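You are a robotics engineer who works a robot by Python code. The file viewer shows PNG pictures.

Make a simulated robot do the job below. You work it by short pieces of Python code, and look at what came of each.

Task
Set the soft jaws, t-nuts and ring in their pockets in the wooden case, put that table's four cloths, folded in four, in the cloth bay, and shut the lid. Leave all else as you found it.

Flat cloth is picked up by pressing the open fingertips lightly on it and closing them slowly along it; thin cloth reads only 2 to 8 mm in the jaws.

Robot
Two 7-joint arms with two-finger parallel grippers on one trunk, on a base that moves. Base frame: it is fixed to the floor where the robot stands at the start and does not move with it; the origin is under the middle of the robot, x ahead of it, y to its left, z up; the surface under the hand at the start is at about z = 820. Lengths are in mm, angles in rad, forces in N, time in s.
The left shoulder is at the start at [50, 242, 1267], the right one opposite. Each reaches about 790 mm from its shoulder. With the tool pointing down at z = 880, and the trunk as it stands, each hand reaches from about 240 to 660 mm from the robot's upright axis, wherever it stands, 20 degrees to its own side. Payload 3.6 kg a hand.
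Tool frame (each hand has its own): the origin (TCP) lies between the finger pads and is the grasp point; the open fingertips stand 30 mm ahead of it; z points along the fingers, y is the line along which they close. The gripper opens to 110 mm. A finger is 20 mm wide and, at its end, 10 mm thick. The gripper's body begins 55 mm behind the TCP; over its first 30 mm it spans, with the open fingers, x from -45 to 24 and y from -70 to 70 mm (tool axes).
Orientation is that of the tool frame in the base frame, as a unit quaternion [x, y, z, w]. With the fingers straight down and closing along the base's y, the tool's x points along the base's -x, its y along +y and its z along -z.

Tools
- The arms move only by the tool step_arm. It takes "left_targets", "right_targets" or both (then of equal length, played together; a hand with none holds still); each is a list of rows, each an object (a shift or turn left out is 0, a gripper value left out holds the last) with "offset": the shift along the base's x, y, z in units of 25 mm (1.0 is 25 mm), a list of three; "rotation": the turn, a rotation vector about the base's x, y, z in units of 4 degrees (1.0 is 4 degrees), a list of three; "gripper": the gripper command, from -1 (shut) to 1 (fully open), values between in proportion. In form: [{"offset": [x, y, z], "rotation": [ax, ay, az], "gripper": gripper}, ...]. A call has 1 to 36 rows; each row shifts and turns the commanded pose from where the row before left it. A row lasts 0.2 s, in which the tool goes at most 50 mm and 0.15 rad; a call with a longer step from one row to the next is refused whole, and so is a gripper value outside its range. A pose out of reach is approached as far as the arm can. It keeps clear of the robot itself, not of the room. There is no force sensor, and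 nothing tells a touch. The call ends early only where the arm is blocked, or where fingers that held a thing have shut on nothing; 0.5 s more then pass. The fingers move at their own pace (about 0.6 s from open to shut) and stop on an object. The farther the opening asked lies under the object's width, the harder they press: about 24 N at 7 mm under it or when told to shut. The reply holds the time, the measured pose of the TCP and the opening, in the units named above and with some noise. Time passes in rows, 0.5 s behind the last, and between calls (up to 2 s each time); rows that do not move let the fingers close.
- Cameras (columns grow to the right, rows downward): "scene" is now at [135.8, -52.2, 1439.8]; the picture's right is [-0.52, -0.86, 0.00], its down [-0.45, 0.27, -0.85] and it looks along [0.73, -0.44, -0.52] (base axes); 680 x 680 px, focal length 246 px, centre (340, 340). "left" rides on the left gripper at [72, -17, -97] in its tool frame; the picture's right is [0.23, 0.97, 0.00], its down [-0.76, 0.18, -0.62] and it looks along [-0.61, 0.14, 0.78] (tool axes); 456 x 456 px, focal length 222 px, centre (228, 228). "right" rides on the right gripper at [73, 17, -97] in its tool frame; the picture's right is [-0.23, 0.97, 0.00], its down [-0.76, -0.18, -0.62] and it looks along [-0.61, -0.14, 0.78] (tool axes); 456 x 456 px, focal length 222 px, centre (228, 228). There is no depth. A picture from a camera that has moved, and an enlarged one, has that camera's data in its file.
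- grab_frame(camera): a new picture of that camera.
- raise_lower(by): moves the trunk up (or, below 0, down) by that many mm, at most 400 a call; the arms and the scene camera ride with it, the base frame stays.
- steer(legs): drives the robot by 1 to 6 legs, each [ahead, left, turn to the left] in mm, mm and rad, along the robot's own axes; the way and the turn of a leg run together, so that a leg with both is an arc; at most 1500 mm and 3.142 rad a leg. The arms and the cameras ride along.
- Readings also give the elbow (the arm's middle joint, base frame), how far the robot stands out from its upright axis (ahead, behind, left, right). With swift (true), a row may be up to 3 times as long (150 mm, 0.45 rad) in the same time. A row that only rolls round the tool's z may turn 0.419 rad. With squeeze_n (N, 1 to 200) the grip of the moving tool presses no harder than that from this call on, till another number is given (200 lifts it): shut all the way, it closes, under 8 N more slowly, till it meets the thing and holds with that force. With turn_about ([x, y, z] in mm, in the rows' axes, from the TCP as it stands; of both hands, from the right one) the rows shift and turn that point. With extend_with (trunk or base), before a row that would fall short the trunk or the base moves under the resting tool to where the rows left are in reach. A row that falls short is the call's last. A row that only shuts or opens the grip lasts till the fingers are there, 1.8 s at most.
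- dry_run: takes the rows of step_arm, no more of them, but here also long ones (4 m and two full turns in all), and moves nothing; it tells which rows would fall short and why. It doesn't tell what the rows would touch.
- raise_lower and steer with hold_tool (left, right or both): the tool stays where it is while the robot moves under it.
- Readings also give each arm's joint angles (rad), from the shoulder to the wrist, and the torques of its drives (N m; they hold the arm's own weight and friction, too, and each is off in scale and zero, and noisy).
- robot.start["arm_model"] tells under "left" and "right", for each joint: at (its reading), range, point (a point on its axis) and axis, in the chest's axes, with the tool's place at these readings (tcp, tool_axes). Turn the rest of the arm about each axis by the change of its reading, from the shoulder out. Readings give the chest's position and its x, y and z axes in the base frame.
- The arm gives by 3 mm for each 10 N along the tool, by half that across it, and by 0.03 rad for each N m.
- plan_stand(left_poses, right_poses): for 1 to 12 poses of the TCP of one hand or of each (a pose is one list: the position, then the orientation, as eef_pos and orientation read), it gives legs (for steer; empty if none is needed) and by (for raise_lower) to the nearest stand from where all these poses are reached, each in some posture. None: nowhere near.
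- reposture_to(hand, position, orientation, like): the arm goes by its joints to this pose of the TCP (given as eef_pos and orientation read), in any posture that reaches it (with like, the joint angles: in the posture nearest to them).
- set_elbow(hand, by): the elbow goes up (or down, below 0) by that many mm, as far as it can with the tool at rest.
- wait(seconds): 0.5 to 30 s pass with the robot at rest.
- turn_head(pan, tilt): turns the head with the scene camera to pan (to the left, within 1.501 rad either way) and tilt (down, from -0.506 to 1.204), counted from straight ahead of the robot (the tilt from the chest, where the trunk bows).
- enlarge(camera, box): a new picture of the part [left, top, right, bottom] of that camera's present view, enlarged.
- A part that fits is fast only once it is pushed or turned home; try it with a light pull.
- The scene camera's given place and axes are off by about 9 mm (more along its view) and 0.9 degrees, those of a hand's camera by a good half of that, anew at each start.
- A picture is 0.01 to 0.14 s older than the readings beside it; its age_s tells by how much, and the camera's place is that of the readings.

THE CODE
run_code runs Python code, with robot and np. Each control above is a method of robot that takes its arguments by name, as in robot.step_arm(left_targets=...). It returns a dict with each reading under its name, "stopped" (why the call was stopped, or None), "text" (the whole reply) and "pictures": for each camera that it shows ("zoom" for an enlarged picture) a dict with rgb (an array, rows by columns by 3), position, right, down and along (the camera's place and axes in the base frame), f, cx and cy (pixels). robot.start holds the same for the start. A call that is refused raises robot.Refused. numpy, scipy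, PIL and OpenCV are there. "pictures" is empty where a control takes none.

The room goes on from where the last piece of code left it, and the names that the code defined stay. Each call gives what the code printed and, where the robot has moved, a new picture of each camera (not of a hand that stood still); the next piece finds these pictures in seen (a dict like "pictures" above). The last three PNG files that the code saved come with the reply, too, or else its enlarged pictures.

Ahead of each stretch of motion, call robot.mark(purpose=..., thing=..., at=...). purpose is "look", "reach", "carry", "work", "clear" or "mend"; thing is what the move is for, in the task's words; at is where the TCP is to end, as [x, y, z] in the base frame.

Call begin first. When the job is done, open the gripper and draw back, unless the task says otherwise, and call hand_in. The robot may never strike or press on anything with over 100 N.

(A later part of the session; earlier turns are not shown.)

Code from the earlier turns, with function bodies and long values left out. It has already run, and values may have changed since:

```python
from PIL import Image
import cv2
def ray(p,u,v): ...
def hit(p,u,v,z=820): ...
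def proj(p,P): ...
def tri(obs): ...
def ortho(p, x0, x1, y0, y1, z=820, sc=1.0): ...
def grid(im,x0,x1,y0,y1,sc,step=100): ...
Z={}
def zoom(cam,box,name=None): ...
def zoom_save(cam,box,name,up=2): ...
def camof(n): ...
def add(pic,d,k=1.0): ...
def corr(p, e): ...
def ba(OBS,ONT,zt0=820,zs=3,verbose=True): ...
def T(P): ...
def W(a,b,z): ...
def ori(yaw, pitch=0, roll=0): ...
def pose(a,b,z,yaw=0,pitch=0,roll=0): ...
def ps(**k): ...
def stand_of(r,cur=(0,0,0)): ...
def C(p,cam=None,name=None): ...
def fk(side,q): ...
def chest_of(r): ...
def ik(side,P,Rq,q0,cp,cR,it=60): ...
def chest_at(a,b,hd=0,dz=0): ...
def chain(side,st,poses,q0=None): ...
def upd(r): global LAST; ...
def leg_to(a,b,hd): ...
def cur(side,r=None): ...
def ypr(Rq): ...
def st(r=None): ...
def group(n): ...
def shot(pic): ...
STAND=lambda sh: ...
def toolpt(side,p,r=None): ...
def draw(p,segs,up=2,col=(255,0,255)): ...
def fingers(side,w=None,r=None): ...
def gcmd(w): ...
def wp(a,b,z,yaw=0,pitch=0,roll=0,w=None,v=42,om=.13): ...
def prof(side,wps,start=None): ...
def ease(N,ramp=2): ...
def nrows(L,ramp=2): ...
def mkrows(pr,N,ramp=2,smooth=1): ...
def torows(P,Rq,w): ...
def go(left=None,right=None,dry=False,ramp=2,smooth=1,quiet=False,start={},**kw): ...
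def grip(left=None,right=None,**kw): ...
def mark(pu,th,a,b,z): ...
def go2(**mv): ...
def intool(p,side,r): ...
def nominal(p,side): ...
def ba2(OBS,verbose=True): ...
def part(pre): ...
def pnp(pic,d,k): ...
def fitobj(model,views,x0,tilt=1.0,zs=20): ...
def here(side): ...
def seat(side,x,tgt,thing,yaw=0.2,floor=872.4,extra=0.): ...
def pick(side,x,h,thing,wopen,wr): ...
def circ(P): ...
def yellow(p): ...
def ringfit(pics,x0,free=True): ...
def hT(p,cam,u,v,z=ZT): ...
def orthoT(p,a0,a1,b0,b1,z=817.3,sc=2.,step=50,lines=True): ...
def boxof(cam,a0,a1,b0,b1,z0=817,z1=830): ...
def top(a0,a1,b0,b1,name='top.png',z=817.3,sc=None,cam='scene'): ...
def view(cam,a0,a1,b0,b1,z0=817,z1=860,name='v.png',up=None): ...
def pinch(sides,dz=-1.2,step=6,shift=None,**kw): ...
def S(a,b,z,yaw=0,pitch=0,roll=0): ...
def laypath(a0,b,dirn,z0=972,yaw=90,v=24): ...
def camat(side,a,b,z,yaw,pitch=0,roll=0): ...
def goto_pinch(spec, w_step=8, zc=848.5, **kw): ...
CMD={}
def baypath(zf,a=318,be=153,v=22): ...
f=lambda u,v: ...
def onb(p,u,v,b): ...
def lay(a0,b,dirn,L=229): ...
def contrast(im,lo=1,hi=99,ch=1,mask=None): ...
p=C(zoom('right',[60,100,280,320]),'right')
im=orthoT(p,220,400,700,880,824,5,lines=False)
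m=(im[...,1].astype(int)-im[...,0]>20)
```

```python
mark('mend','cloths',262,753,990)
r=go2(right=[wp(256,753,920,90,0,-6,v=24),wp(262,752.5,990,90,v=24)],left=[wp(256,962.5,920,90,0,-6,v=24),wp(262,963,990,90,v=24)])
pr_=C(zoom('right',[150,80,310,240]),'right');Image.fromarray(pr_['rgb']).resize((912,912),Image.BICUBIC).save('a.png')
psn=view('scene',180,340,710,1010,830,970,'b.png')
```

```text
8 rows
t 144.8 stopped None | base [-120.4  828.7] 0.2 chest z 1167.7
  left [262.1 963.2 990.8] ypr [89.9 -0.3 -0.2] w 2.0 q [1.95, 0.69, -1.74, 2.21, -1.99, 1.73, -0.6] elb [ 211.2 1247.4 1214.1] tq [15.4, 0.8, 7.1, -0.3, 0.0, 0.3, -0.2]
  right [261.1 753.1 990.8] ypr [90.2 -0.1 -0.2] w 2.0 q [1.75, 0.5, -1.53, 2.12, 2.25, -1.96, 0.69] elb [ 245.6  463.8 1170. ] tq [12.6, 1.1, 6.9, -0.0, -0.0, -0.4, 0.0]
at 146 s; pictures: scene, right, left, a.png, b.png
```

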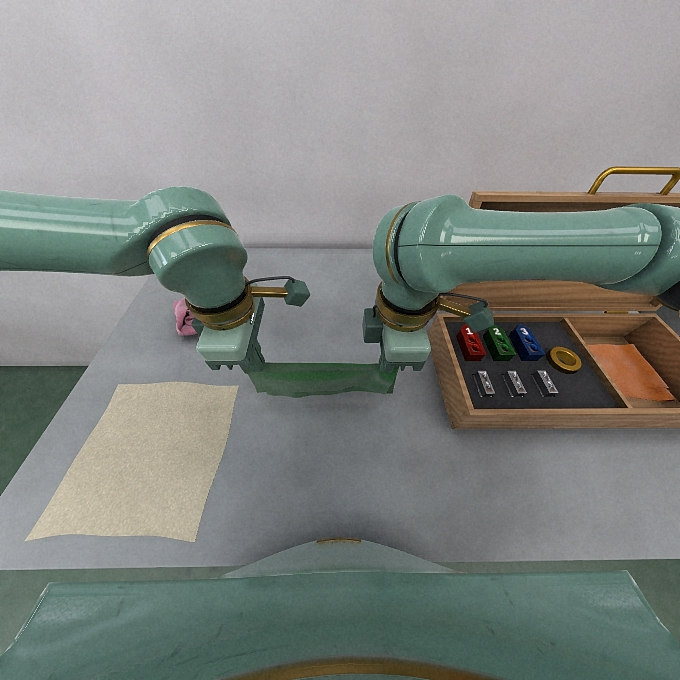

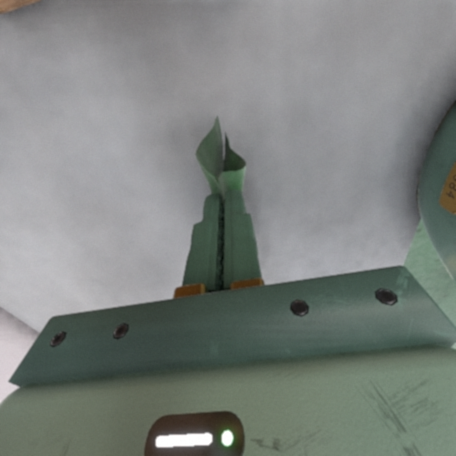

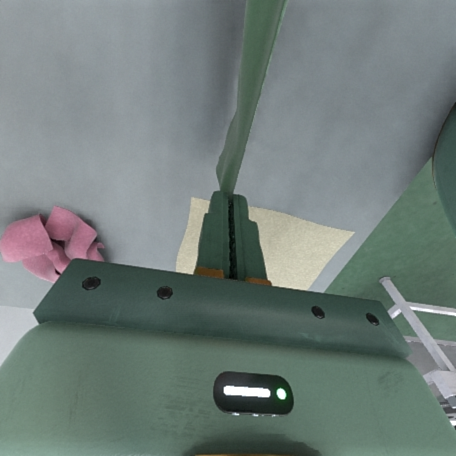

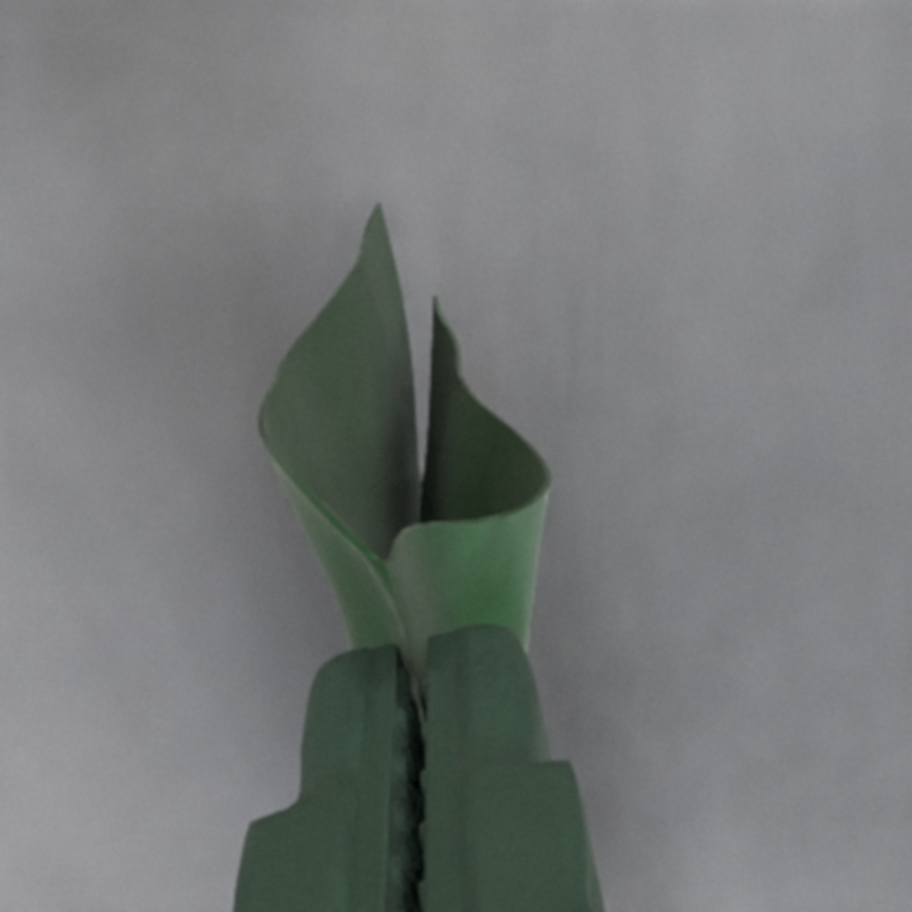

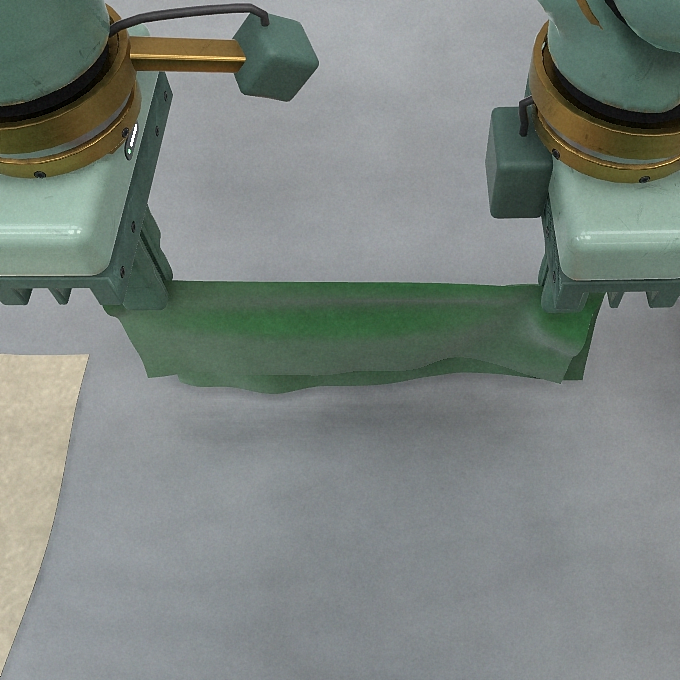

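```python
mark('work','cloths',440,753,861)
f=lambda b:[wp(280,b,970,90,v=18),wp(335,b,948,90,v=20),wp(388,b,908,90,0,5,v=22),wp(424,b,873,90,0,10,v=20),wp(440,b,861,90,0,12,v=15)]
r=go2(right=f(752.8),left=f(963.2))
top(260,520,710,1010,'a.png')
p=zoom('right',[190,70,400,280]);Image.fromarray(p['rgb']).resize((912,912),Image.BICUBIC).save('b.png')
```

```text
13 rows
t 148.8 stopped None | base [-120.4  828.7] 0.2 chest z 1168.7
  left [439.4 962.9 860.1] ypr [90.2  0.1 11.8] w 2.0 q [1.66, 0.29, -1.88, 1.07, -1.83, 1.68, -1.33] elb [ 262.2 1134.  1134.8] tq [23.5, 1.1, 6.3, -0.0, -0.0, 0.0, -0.2]
  right [440.4 752.5 860.6] ypr [89.8  0.1 11.9] w 2.0 q [1.44, 0.16, -1.41, 0.95, 2.08, -2.0, -0.12] elb [ 257.7  568.7 1079.2] tq [17.0, -0.4, 5.6, 1.4, -0.1, -0.2, 0.0]
at 149 s; pictures: scene, right, left, a.png, b.png
```

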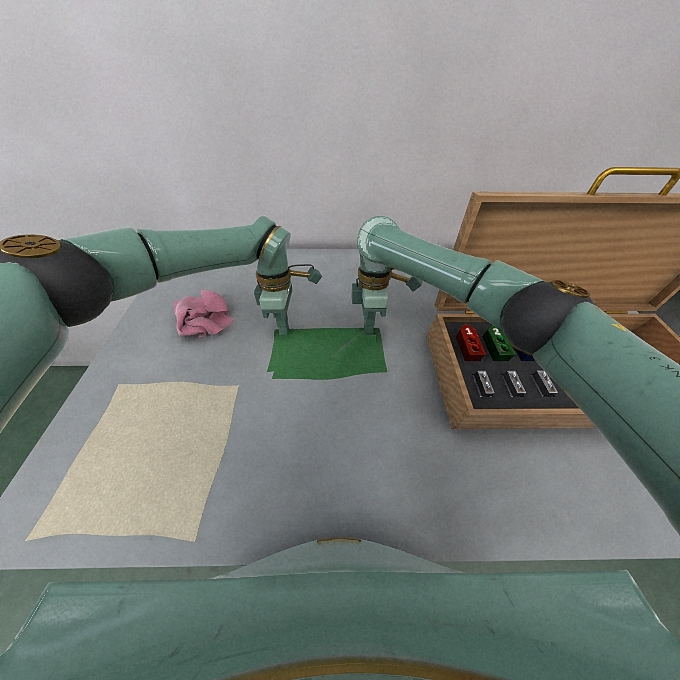

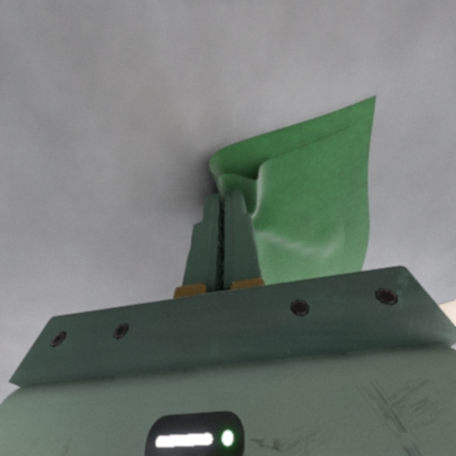

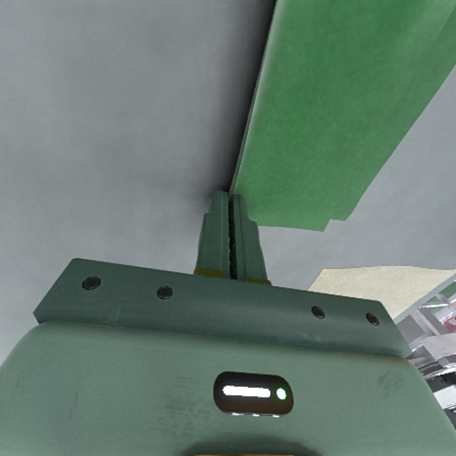

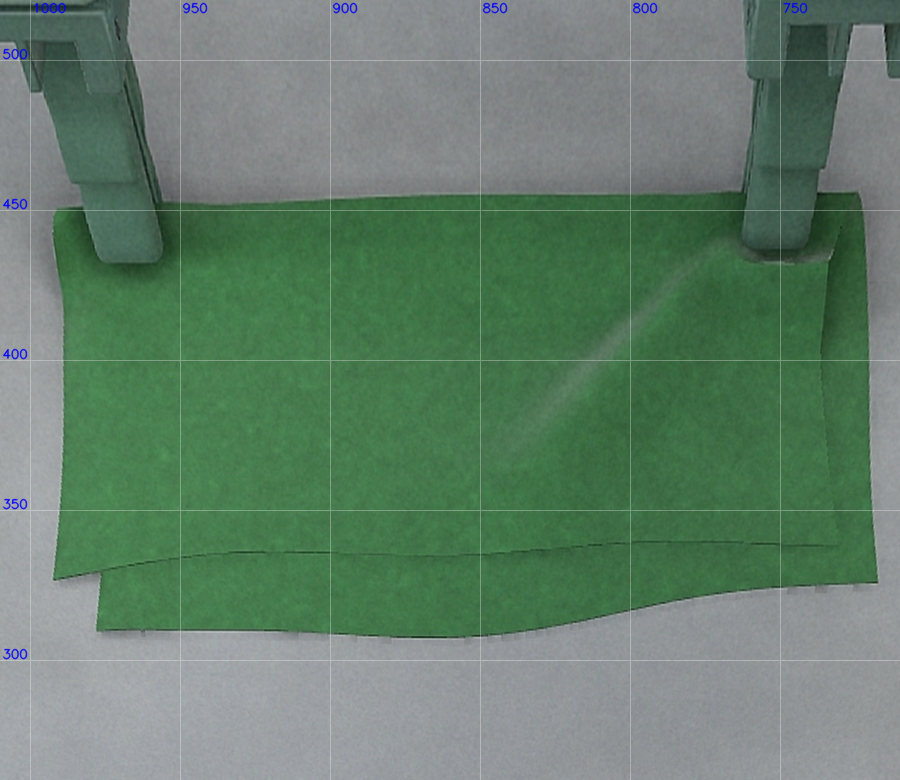

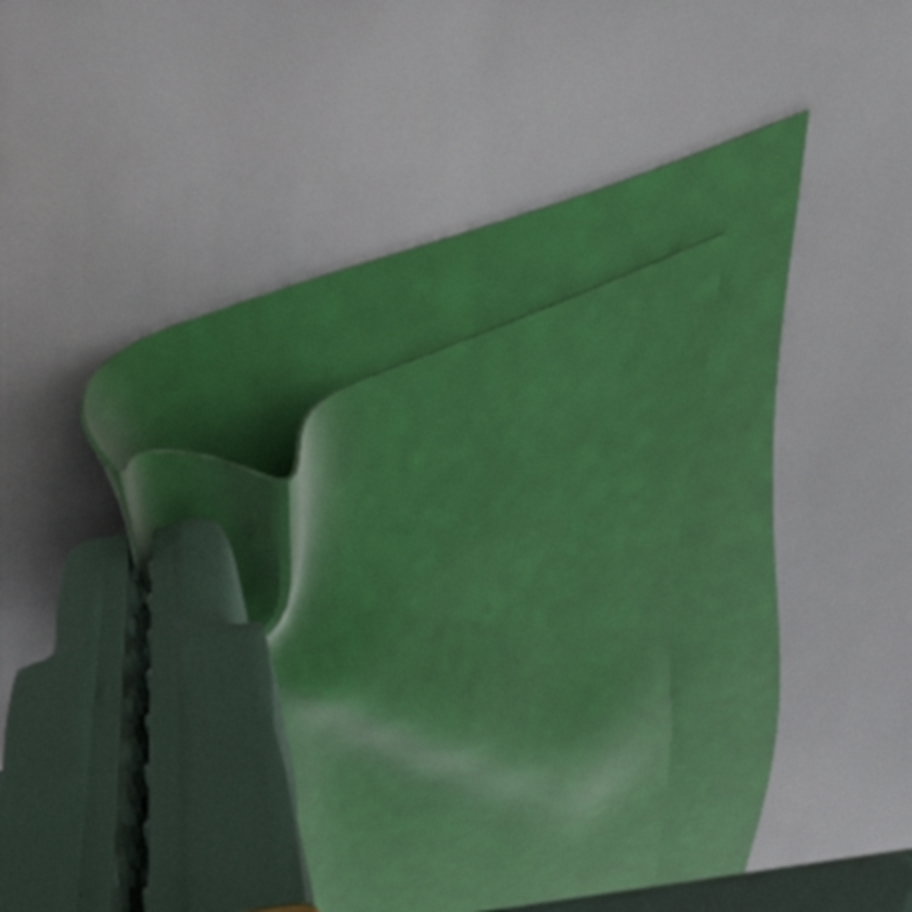

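```python
mark('clear','cloths',447,753,895)
r=grip(left=26,right=26)
mark('reach','cloths',382,854,912)
r=go2(right=[wp(447,752.5,895,90,0,11,v=18),wp(420,785,922,125,0,4,w=45),wp(382,854,912,180,w=60)],
      left=[wp(447,963,895,90,0,11,v=18),wp(410,1030,945,90,0,4,v=30),wp(310,1150,960,90,w=48,v=25)])
top(260,520,710,1010,'a.png');
```

```text
grip 26.0 26.0 None
16 rows
t 154.1 stopped None | base [-120.4  828.7] 0.2 chest z 1168.7
  left [ 310.2 1150.6  959.8] ypr [89.6 -0.   0.2] w 48.0 q [2.01, 1.16, -1.95, 2.05, -2.05, 1.7, -1.23] elb [ 102.6 1347.  1195.2] tq [13.7, -2.4, 8.3, 0.3, 0.1, -0.1, -0.2]
  right [382.1 854.2 913.3] ypr [179.9  -0.2   0.1] w 60.5 q [1.38, 0.06, -1.27, 1.35, 1.92, -2.17, -1.18] elb [ 253.6  596.6 1064.9] tq [15.9, -1.8, 6.9, 2.3, 0.0, -0.0, 0.0]
at 154 s; pictures: scene, right, left, a.png
```

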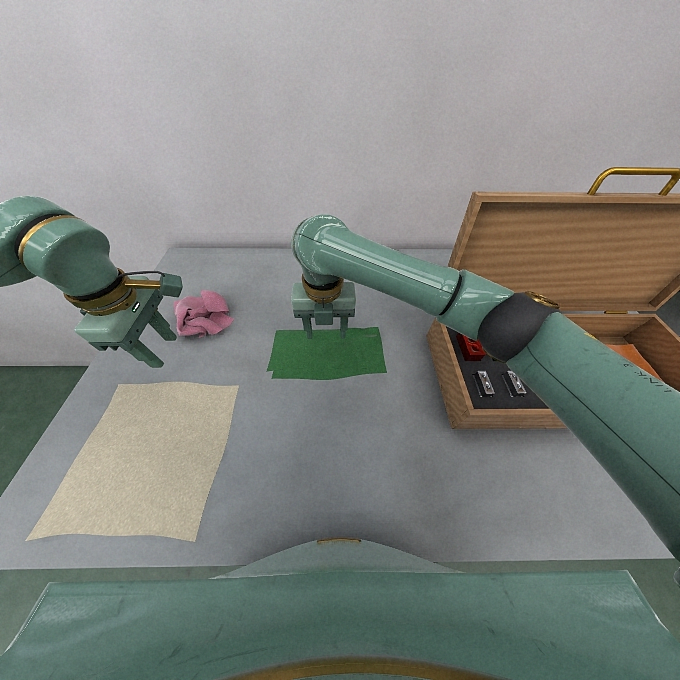

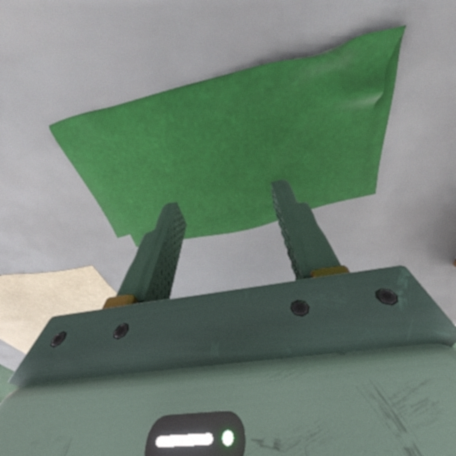

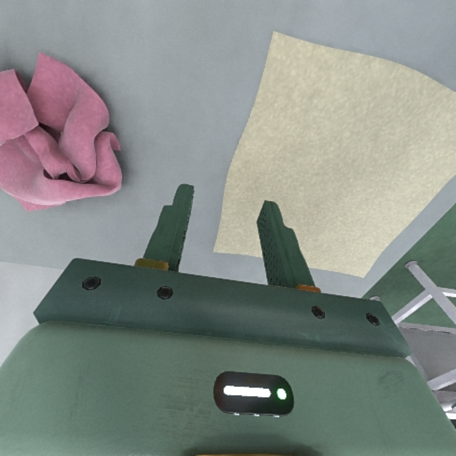

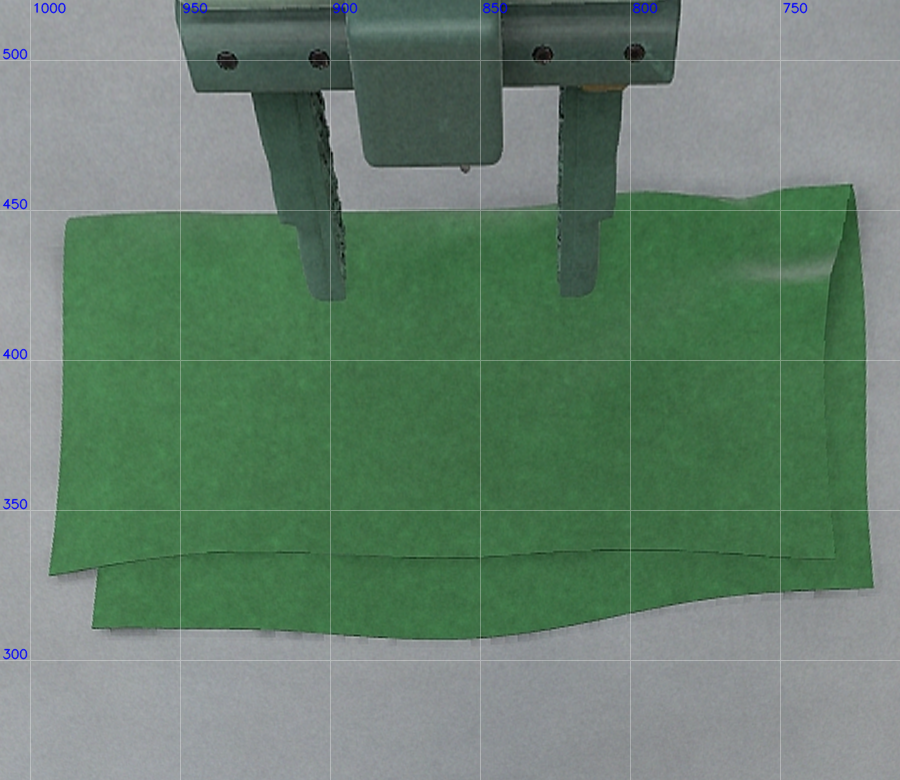

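```python
Z['pink7']=C(zoom('left',[0,40,180,220]),'left')
print([hT(seen['right'],'right',u,v,820) for u,v in[(49,126),(406,26),(376,193),(117,237)]])
mark('reach','cloths',381,855,849)
r=goto_pinch(dict(right=(381,855,180)),w_step=6,zc=848)
top(260,520,710,1010,'a.png');
```

```text
[array([446.4, 983. ]), array([447.4, 722.6]), array([324.9, 720.1]), array([330.5, 990.3])]
t 163.7 stopped None | base [-120.3  828.6] 0.2 chest z 1168.3
  left [ 309.9 1150.4  960.1] ypr [89.6  0.1  0.1] w 48.0 q [2.01, 1.16, -1.94, 2.05, -2.05, 1.7, -1.23] elb [ 102.6 1347.  1195.2] tq [13.8, -1.6, 8.1, 0.7, 0.1, -0.1, -0.3]
  right [380.7 855.2 850. ] ypr [-179.9    0.1   -0.7] w 3.0 q [1.24, 0.04, -1.25, 1.28, 1.71, -2.06, -1.32] elb [ 236.6  603.4 1024.1] tq [12.8, -1.8, 4.5, 1.9, -0.2, -0.1, 0.0]
at 164 s; pictures: scene, right, a.png
```

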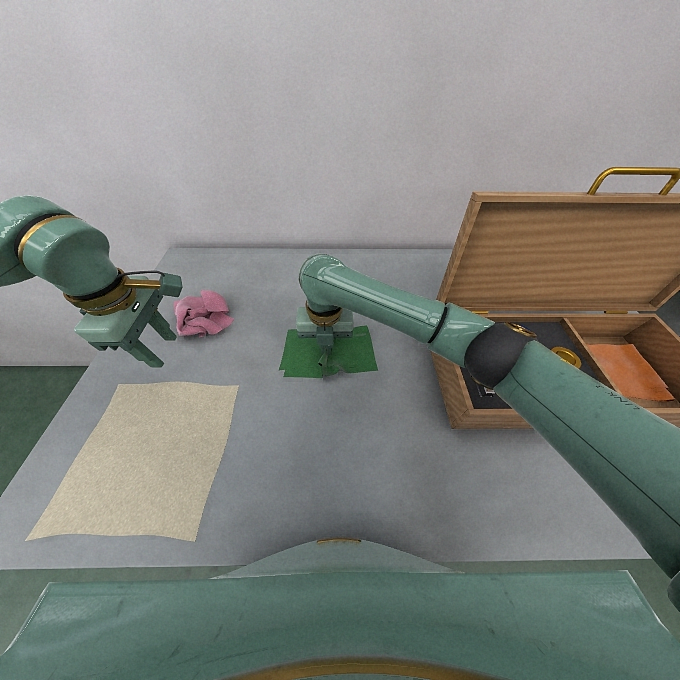

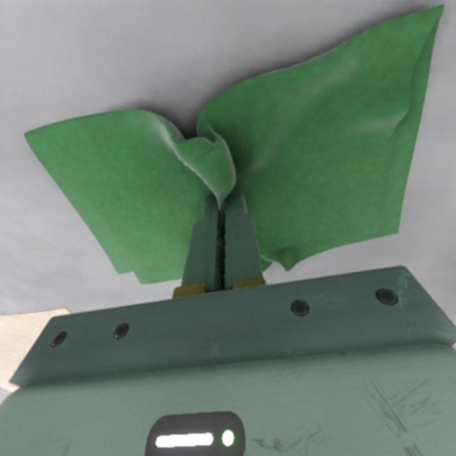

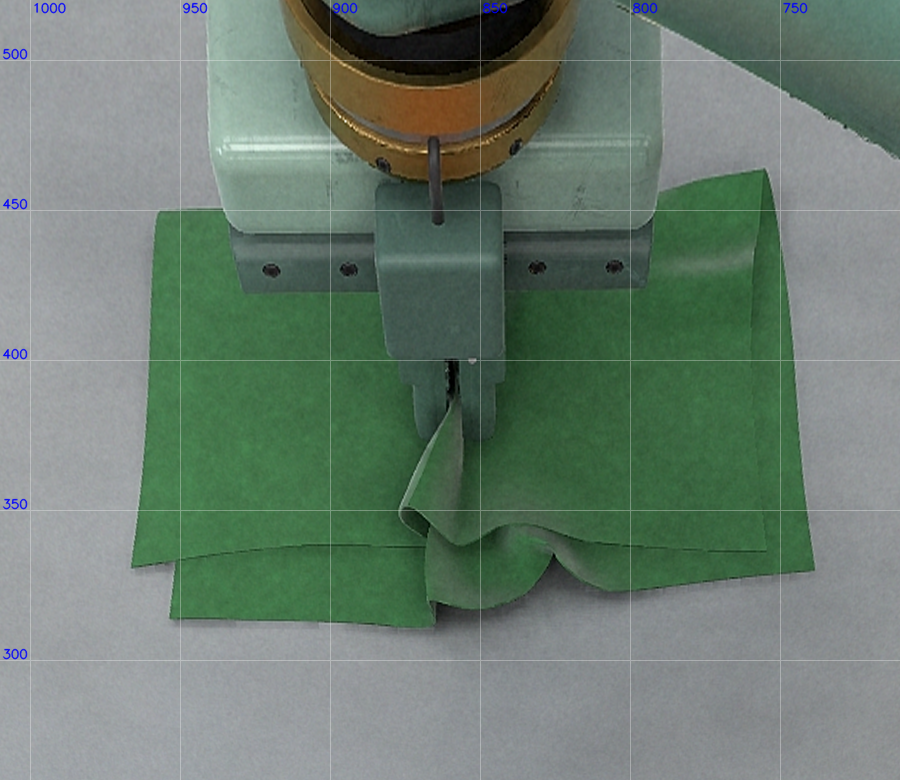

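```python
mark('carry','cloths',345,815,1040)
r=go2(right=[wp(378,855,965,180,v=26),wp(345,815,1040,150,v=26)],start=dict(right=CMD['right']))
pr_=C(zoom('right',[130,80,330,280]),'right');Image.fromarray(pr_['rgb']).resize((912,912),Image.BICUBIC).save('b.png')
psn=view('scene',250,440,720,910,880,1030,'a.png');
```

```text
11 rows
t 166.5 stopped None | base [-120.3  828.6] 0.2 chest z 1166.9
  left [ 310.5 1150.4  959.8] ypr [89.6  0.1  0.1] w 48.0 q [2.01, 1.16, -1.94, 2.05, -2.05, 1.7, -1.23] elb [ 102.8 1346.9 1194.1] tq [13.9, -1.9, 8.0, 0.7, 0.0, -0.0, -0.3]
  right [ 344.6  814.5 1039.8] ypr [150.1   0.2  -0.1] w 2.8 q [1.76, 0.25, -1.39, 1.64, 2.38, -2.19, -0.45] elb [ 266.6  540.1 1176. ] tq [15.4, -0.8, 7.5, 0.0, 0.0, -0.1, 0.1]
at 167 s; pictures: scene, right, b.png, a.png
```

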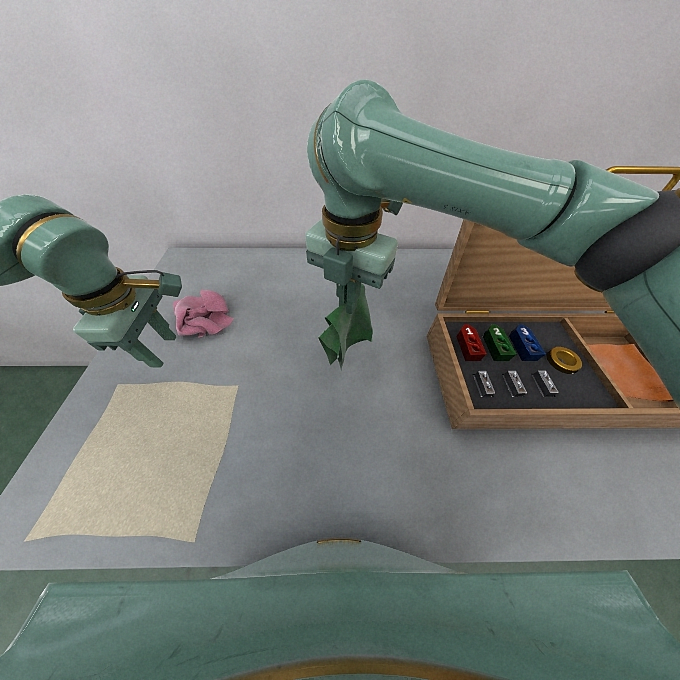

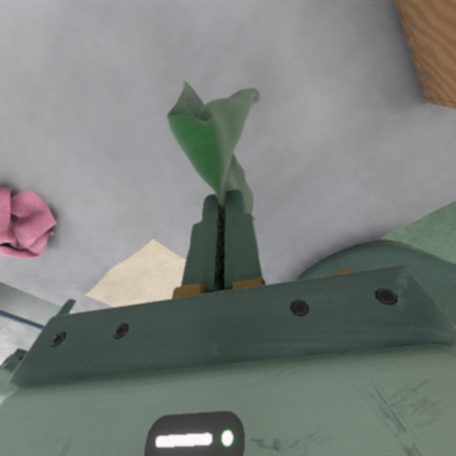

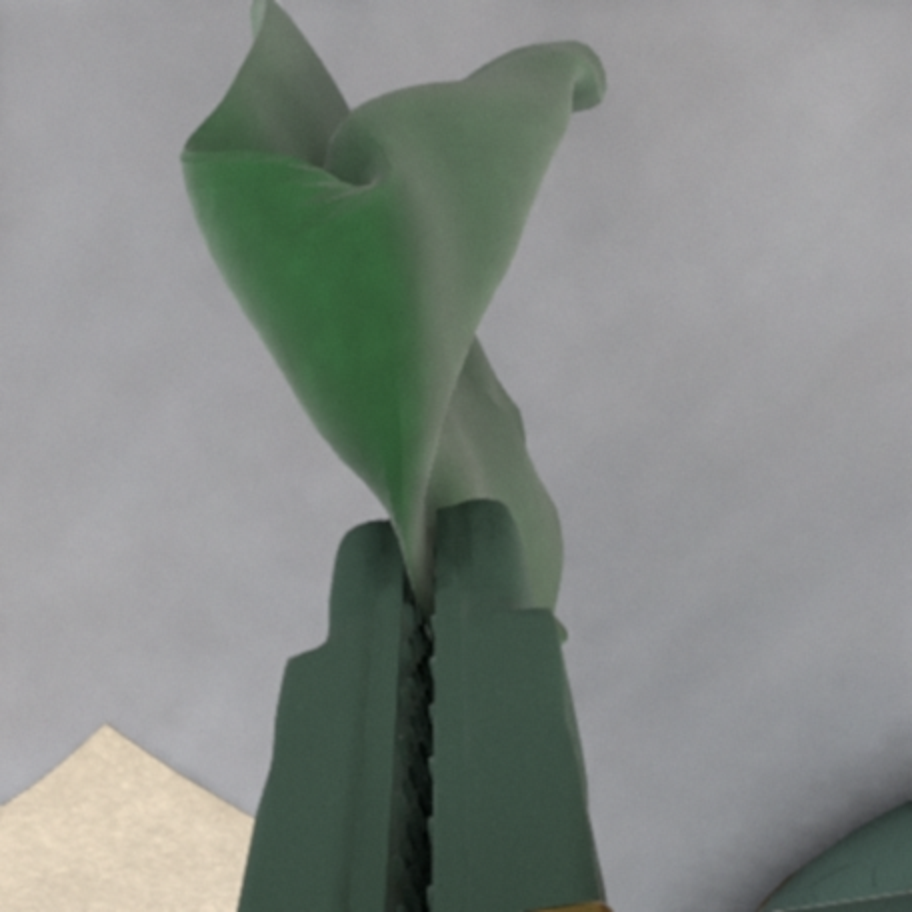

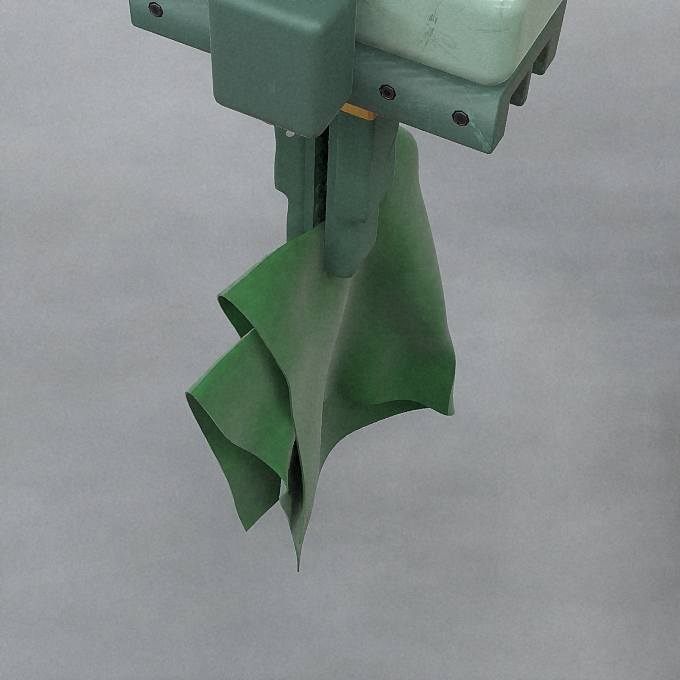

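```python
mark('carry','cloths',309,160,883)
r=go2(right=[wp(320,730,1078,105,v=36),wp(312,600,1082,45,v=36)]+baypath(14,a=309,be=160))
if r:
    view('scene',200,430,100,330,826,900,'a.png')
    Image.fromarray(orthoT(C(robot.grab_frame(camera='right')['pictures']['right'],'right'),200,420,100,330,845,4)).save('c.png')
```

```text
37 rows
t 175.5 stopped None | base [-120.3  828.6] 0.2 chest z 1168.2
  left [ 310.3 1150.2  960.2] ypr [89.6  0.1  0.1] w 48.0 q [2.01, 1.16, -1.94, 2.05, -2.05, 1.7, -1.23] elb [ 102.9 1346.9 1195. ] tq [14.1, -1.6, 7.9, 0.5, 0.1, -0.1, -0.3]
  right [309.2 160.1 882.3] ypr [ 0.1 -0.2 -0.2] w 2.8 q [1.81, 1.3, -2.07, 0.95, 2.27, -1.47, 0.02] elb [  67.7  294.2 1159.1] tq [9.8, -1.4, 5.6, -1.4, -0.1, 0.1, 0.1]
at 176 s; pictures: scene, right, a.png, c.png
```

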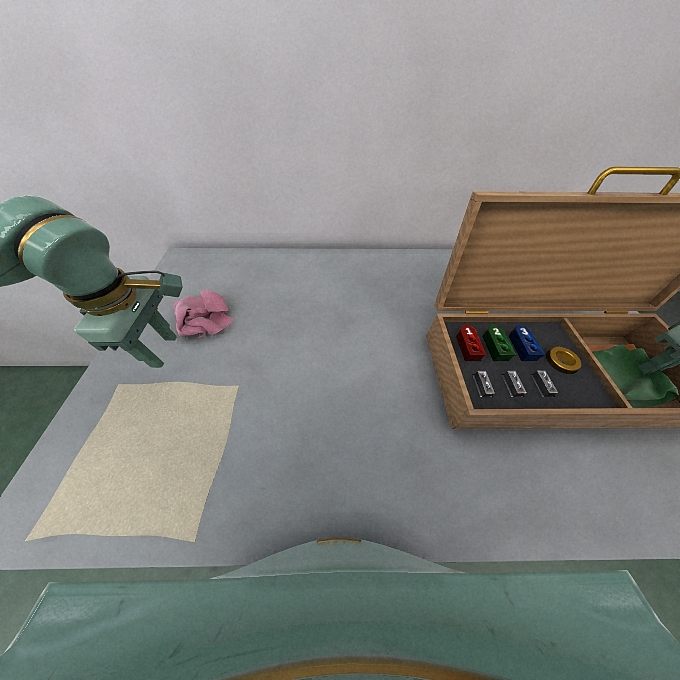

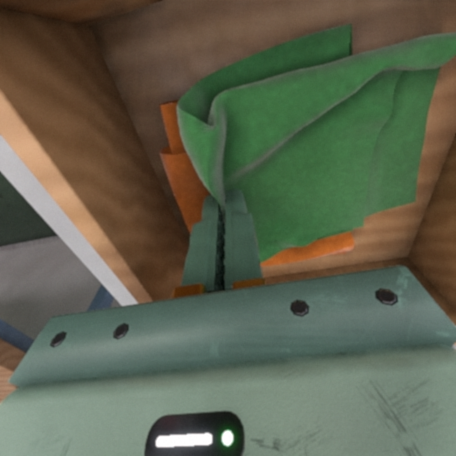

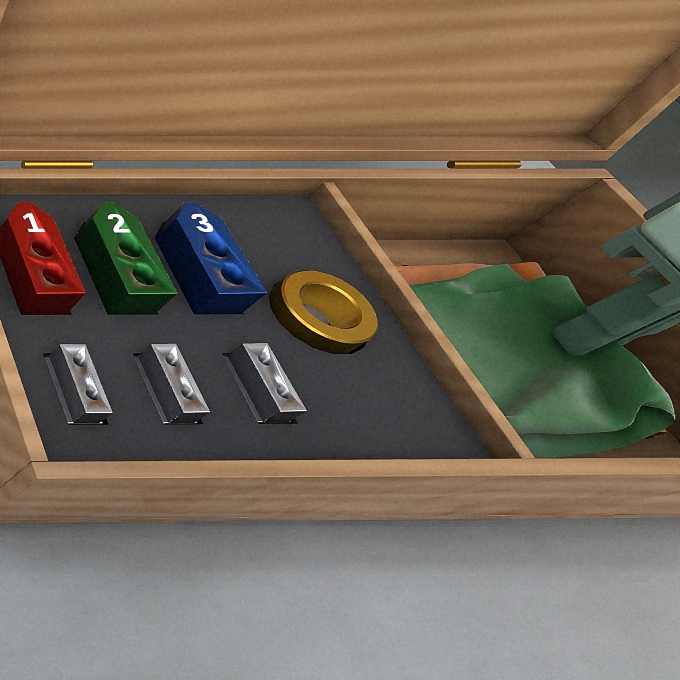

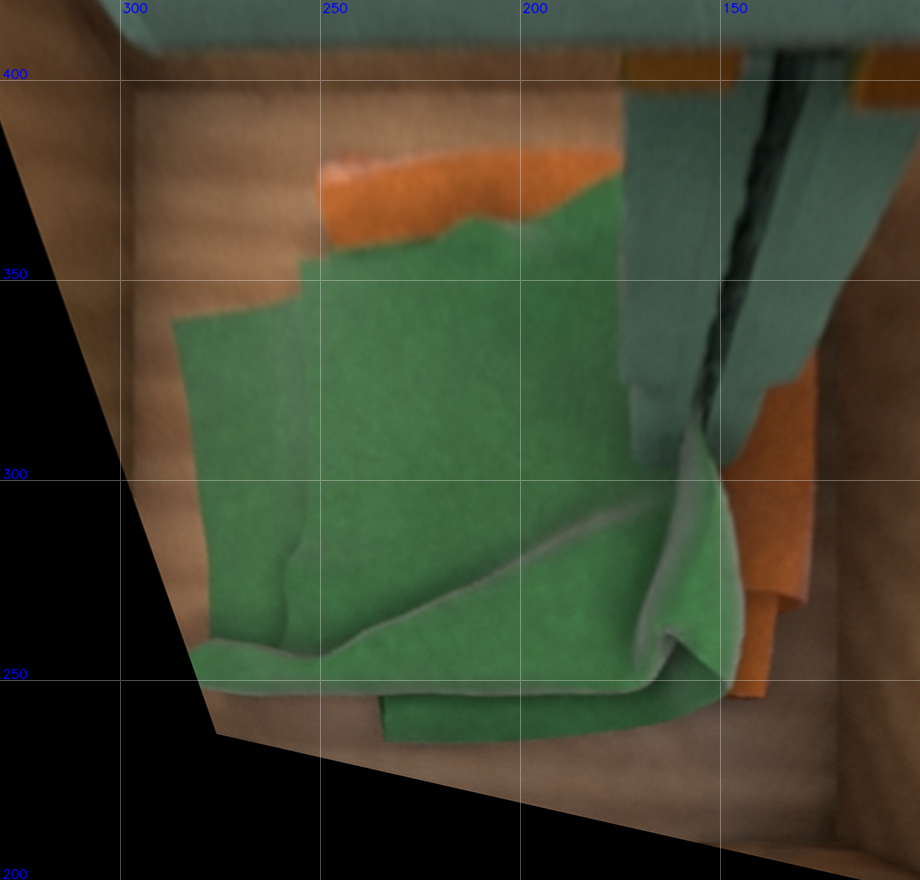

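```python
p=zoom('right',[156,0,456,300]);Image.fromarray(p['rgb']).resize((1368,1368),Image.BICUBIC).save('b.png');pr_=C(p,'right')
psn=C(zoom('scene',[585,325,680,420]),'scene');Image.fromarray(psn['rgb']).resize((1360,1360),Image.BICUBIC).save('a.png')
```

```text
at 176 s; pictures: b.png, a.png
```

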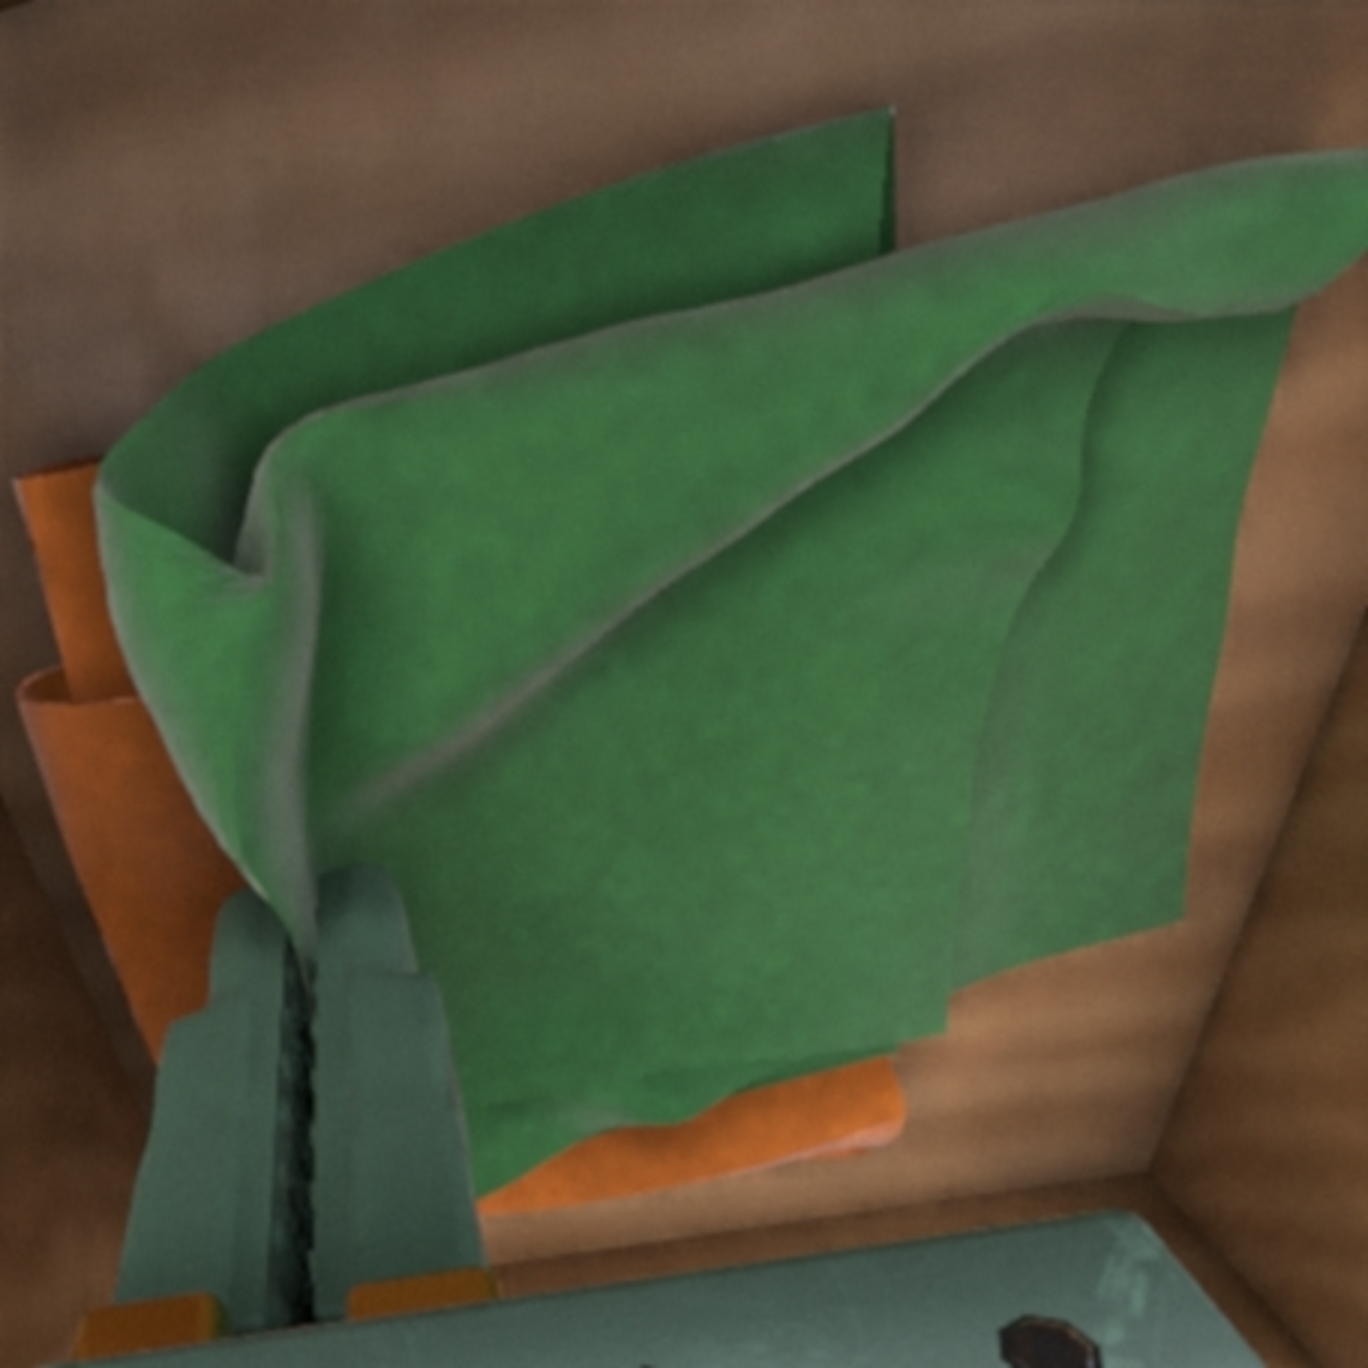

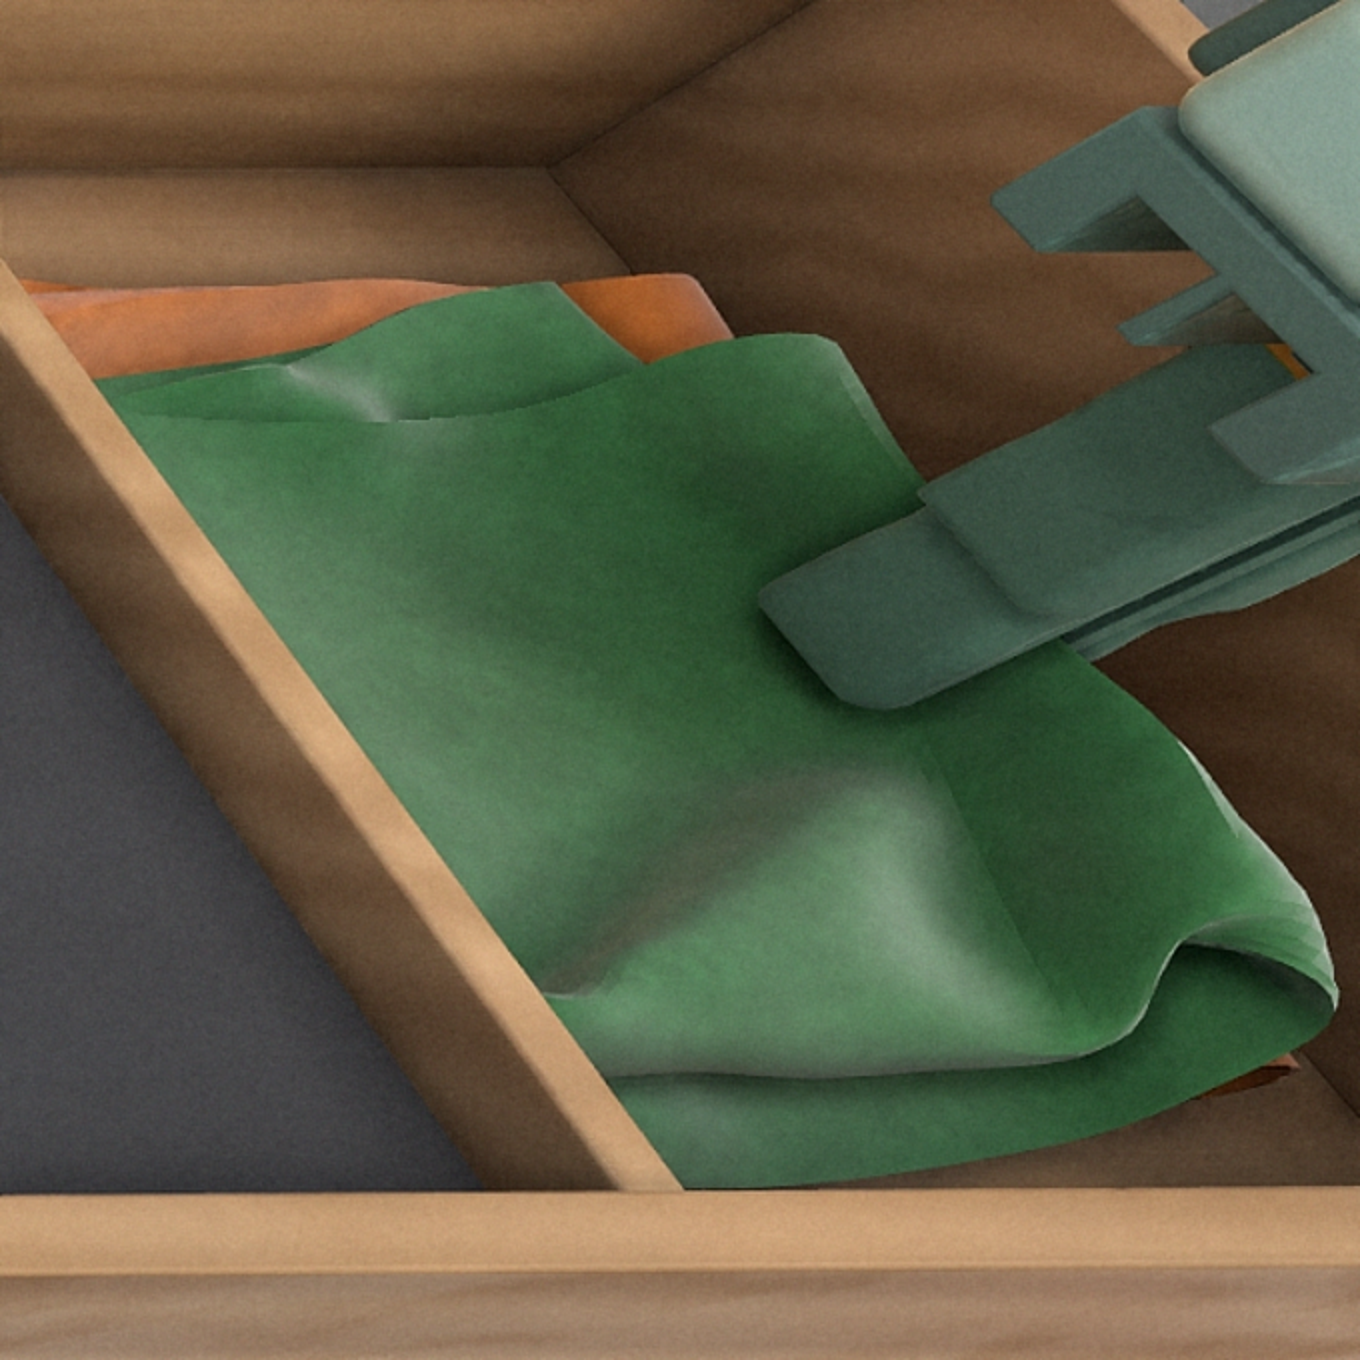

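```python
for n,(u,v,z) in dict(Q2=(1185,918,827),Q2n=(1296,305,828),Q1=(947,1033,843),low=(890,107,832)).items(): print(n,T(hit(pr_,u/3,v/3,z)))
mark('mend','cloths',326,284,905)
r=grip(right=30)
r=go2(right=[wp(309,160,925,0,v=20),wp(315,215,945,35,w=38),wp(324,280,925,85,w=38),wp(326,284,905,90,w=38,v=20)])
pr_=C(zoom('right',[100,60,360,320]),'right');Image.fromarray(pr_['rgb']).resize((912,912),Image.BICUBIC).save('b.png')
Image.fromarray(orthoT(pr_,230,400,200,330,827,5)).save('c.png')
```

```text
Q2 [354.1 302.3 827. ]
Q2n [263.7 290.1 828. ]
Q1 [356.7 256.7 843. ]
low [234.6 239.2 832. ]
grip 48.0 29.8 None
17 rows
t 180.0 stopped None | base [-120.3  828.6] 0.2 chest z 1168.7
  left [ 310.2 1150.2  960.3] ypr [89.6  0.1  0.1] w 48.0 q [2.01, 1.16, -1.95, 2.05, -2.05, 1.7, -1.23] elb [ 102.9 1346.9 1195. ] tq [14.2, -1.2, 8.0, 0.6, 0.0, -0.1, -0.2]
  right [325.8 283.6 904.5] ypr [90.1  0.1  0.1] w 36.8 q [1.88, 1.38, -1.98, 1.48, 2.09, -1.57, -1.02] elb [  44.8  286.7 1167. ] tq [9.4, -2.4, 7.5, -0.4, -0.1, 0.1, 0.0]
at 180 s; pictures: scene, right, b.png, c.png
```

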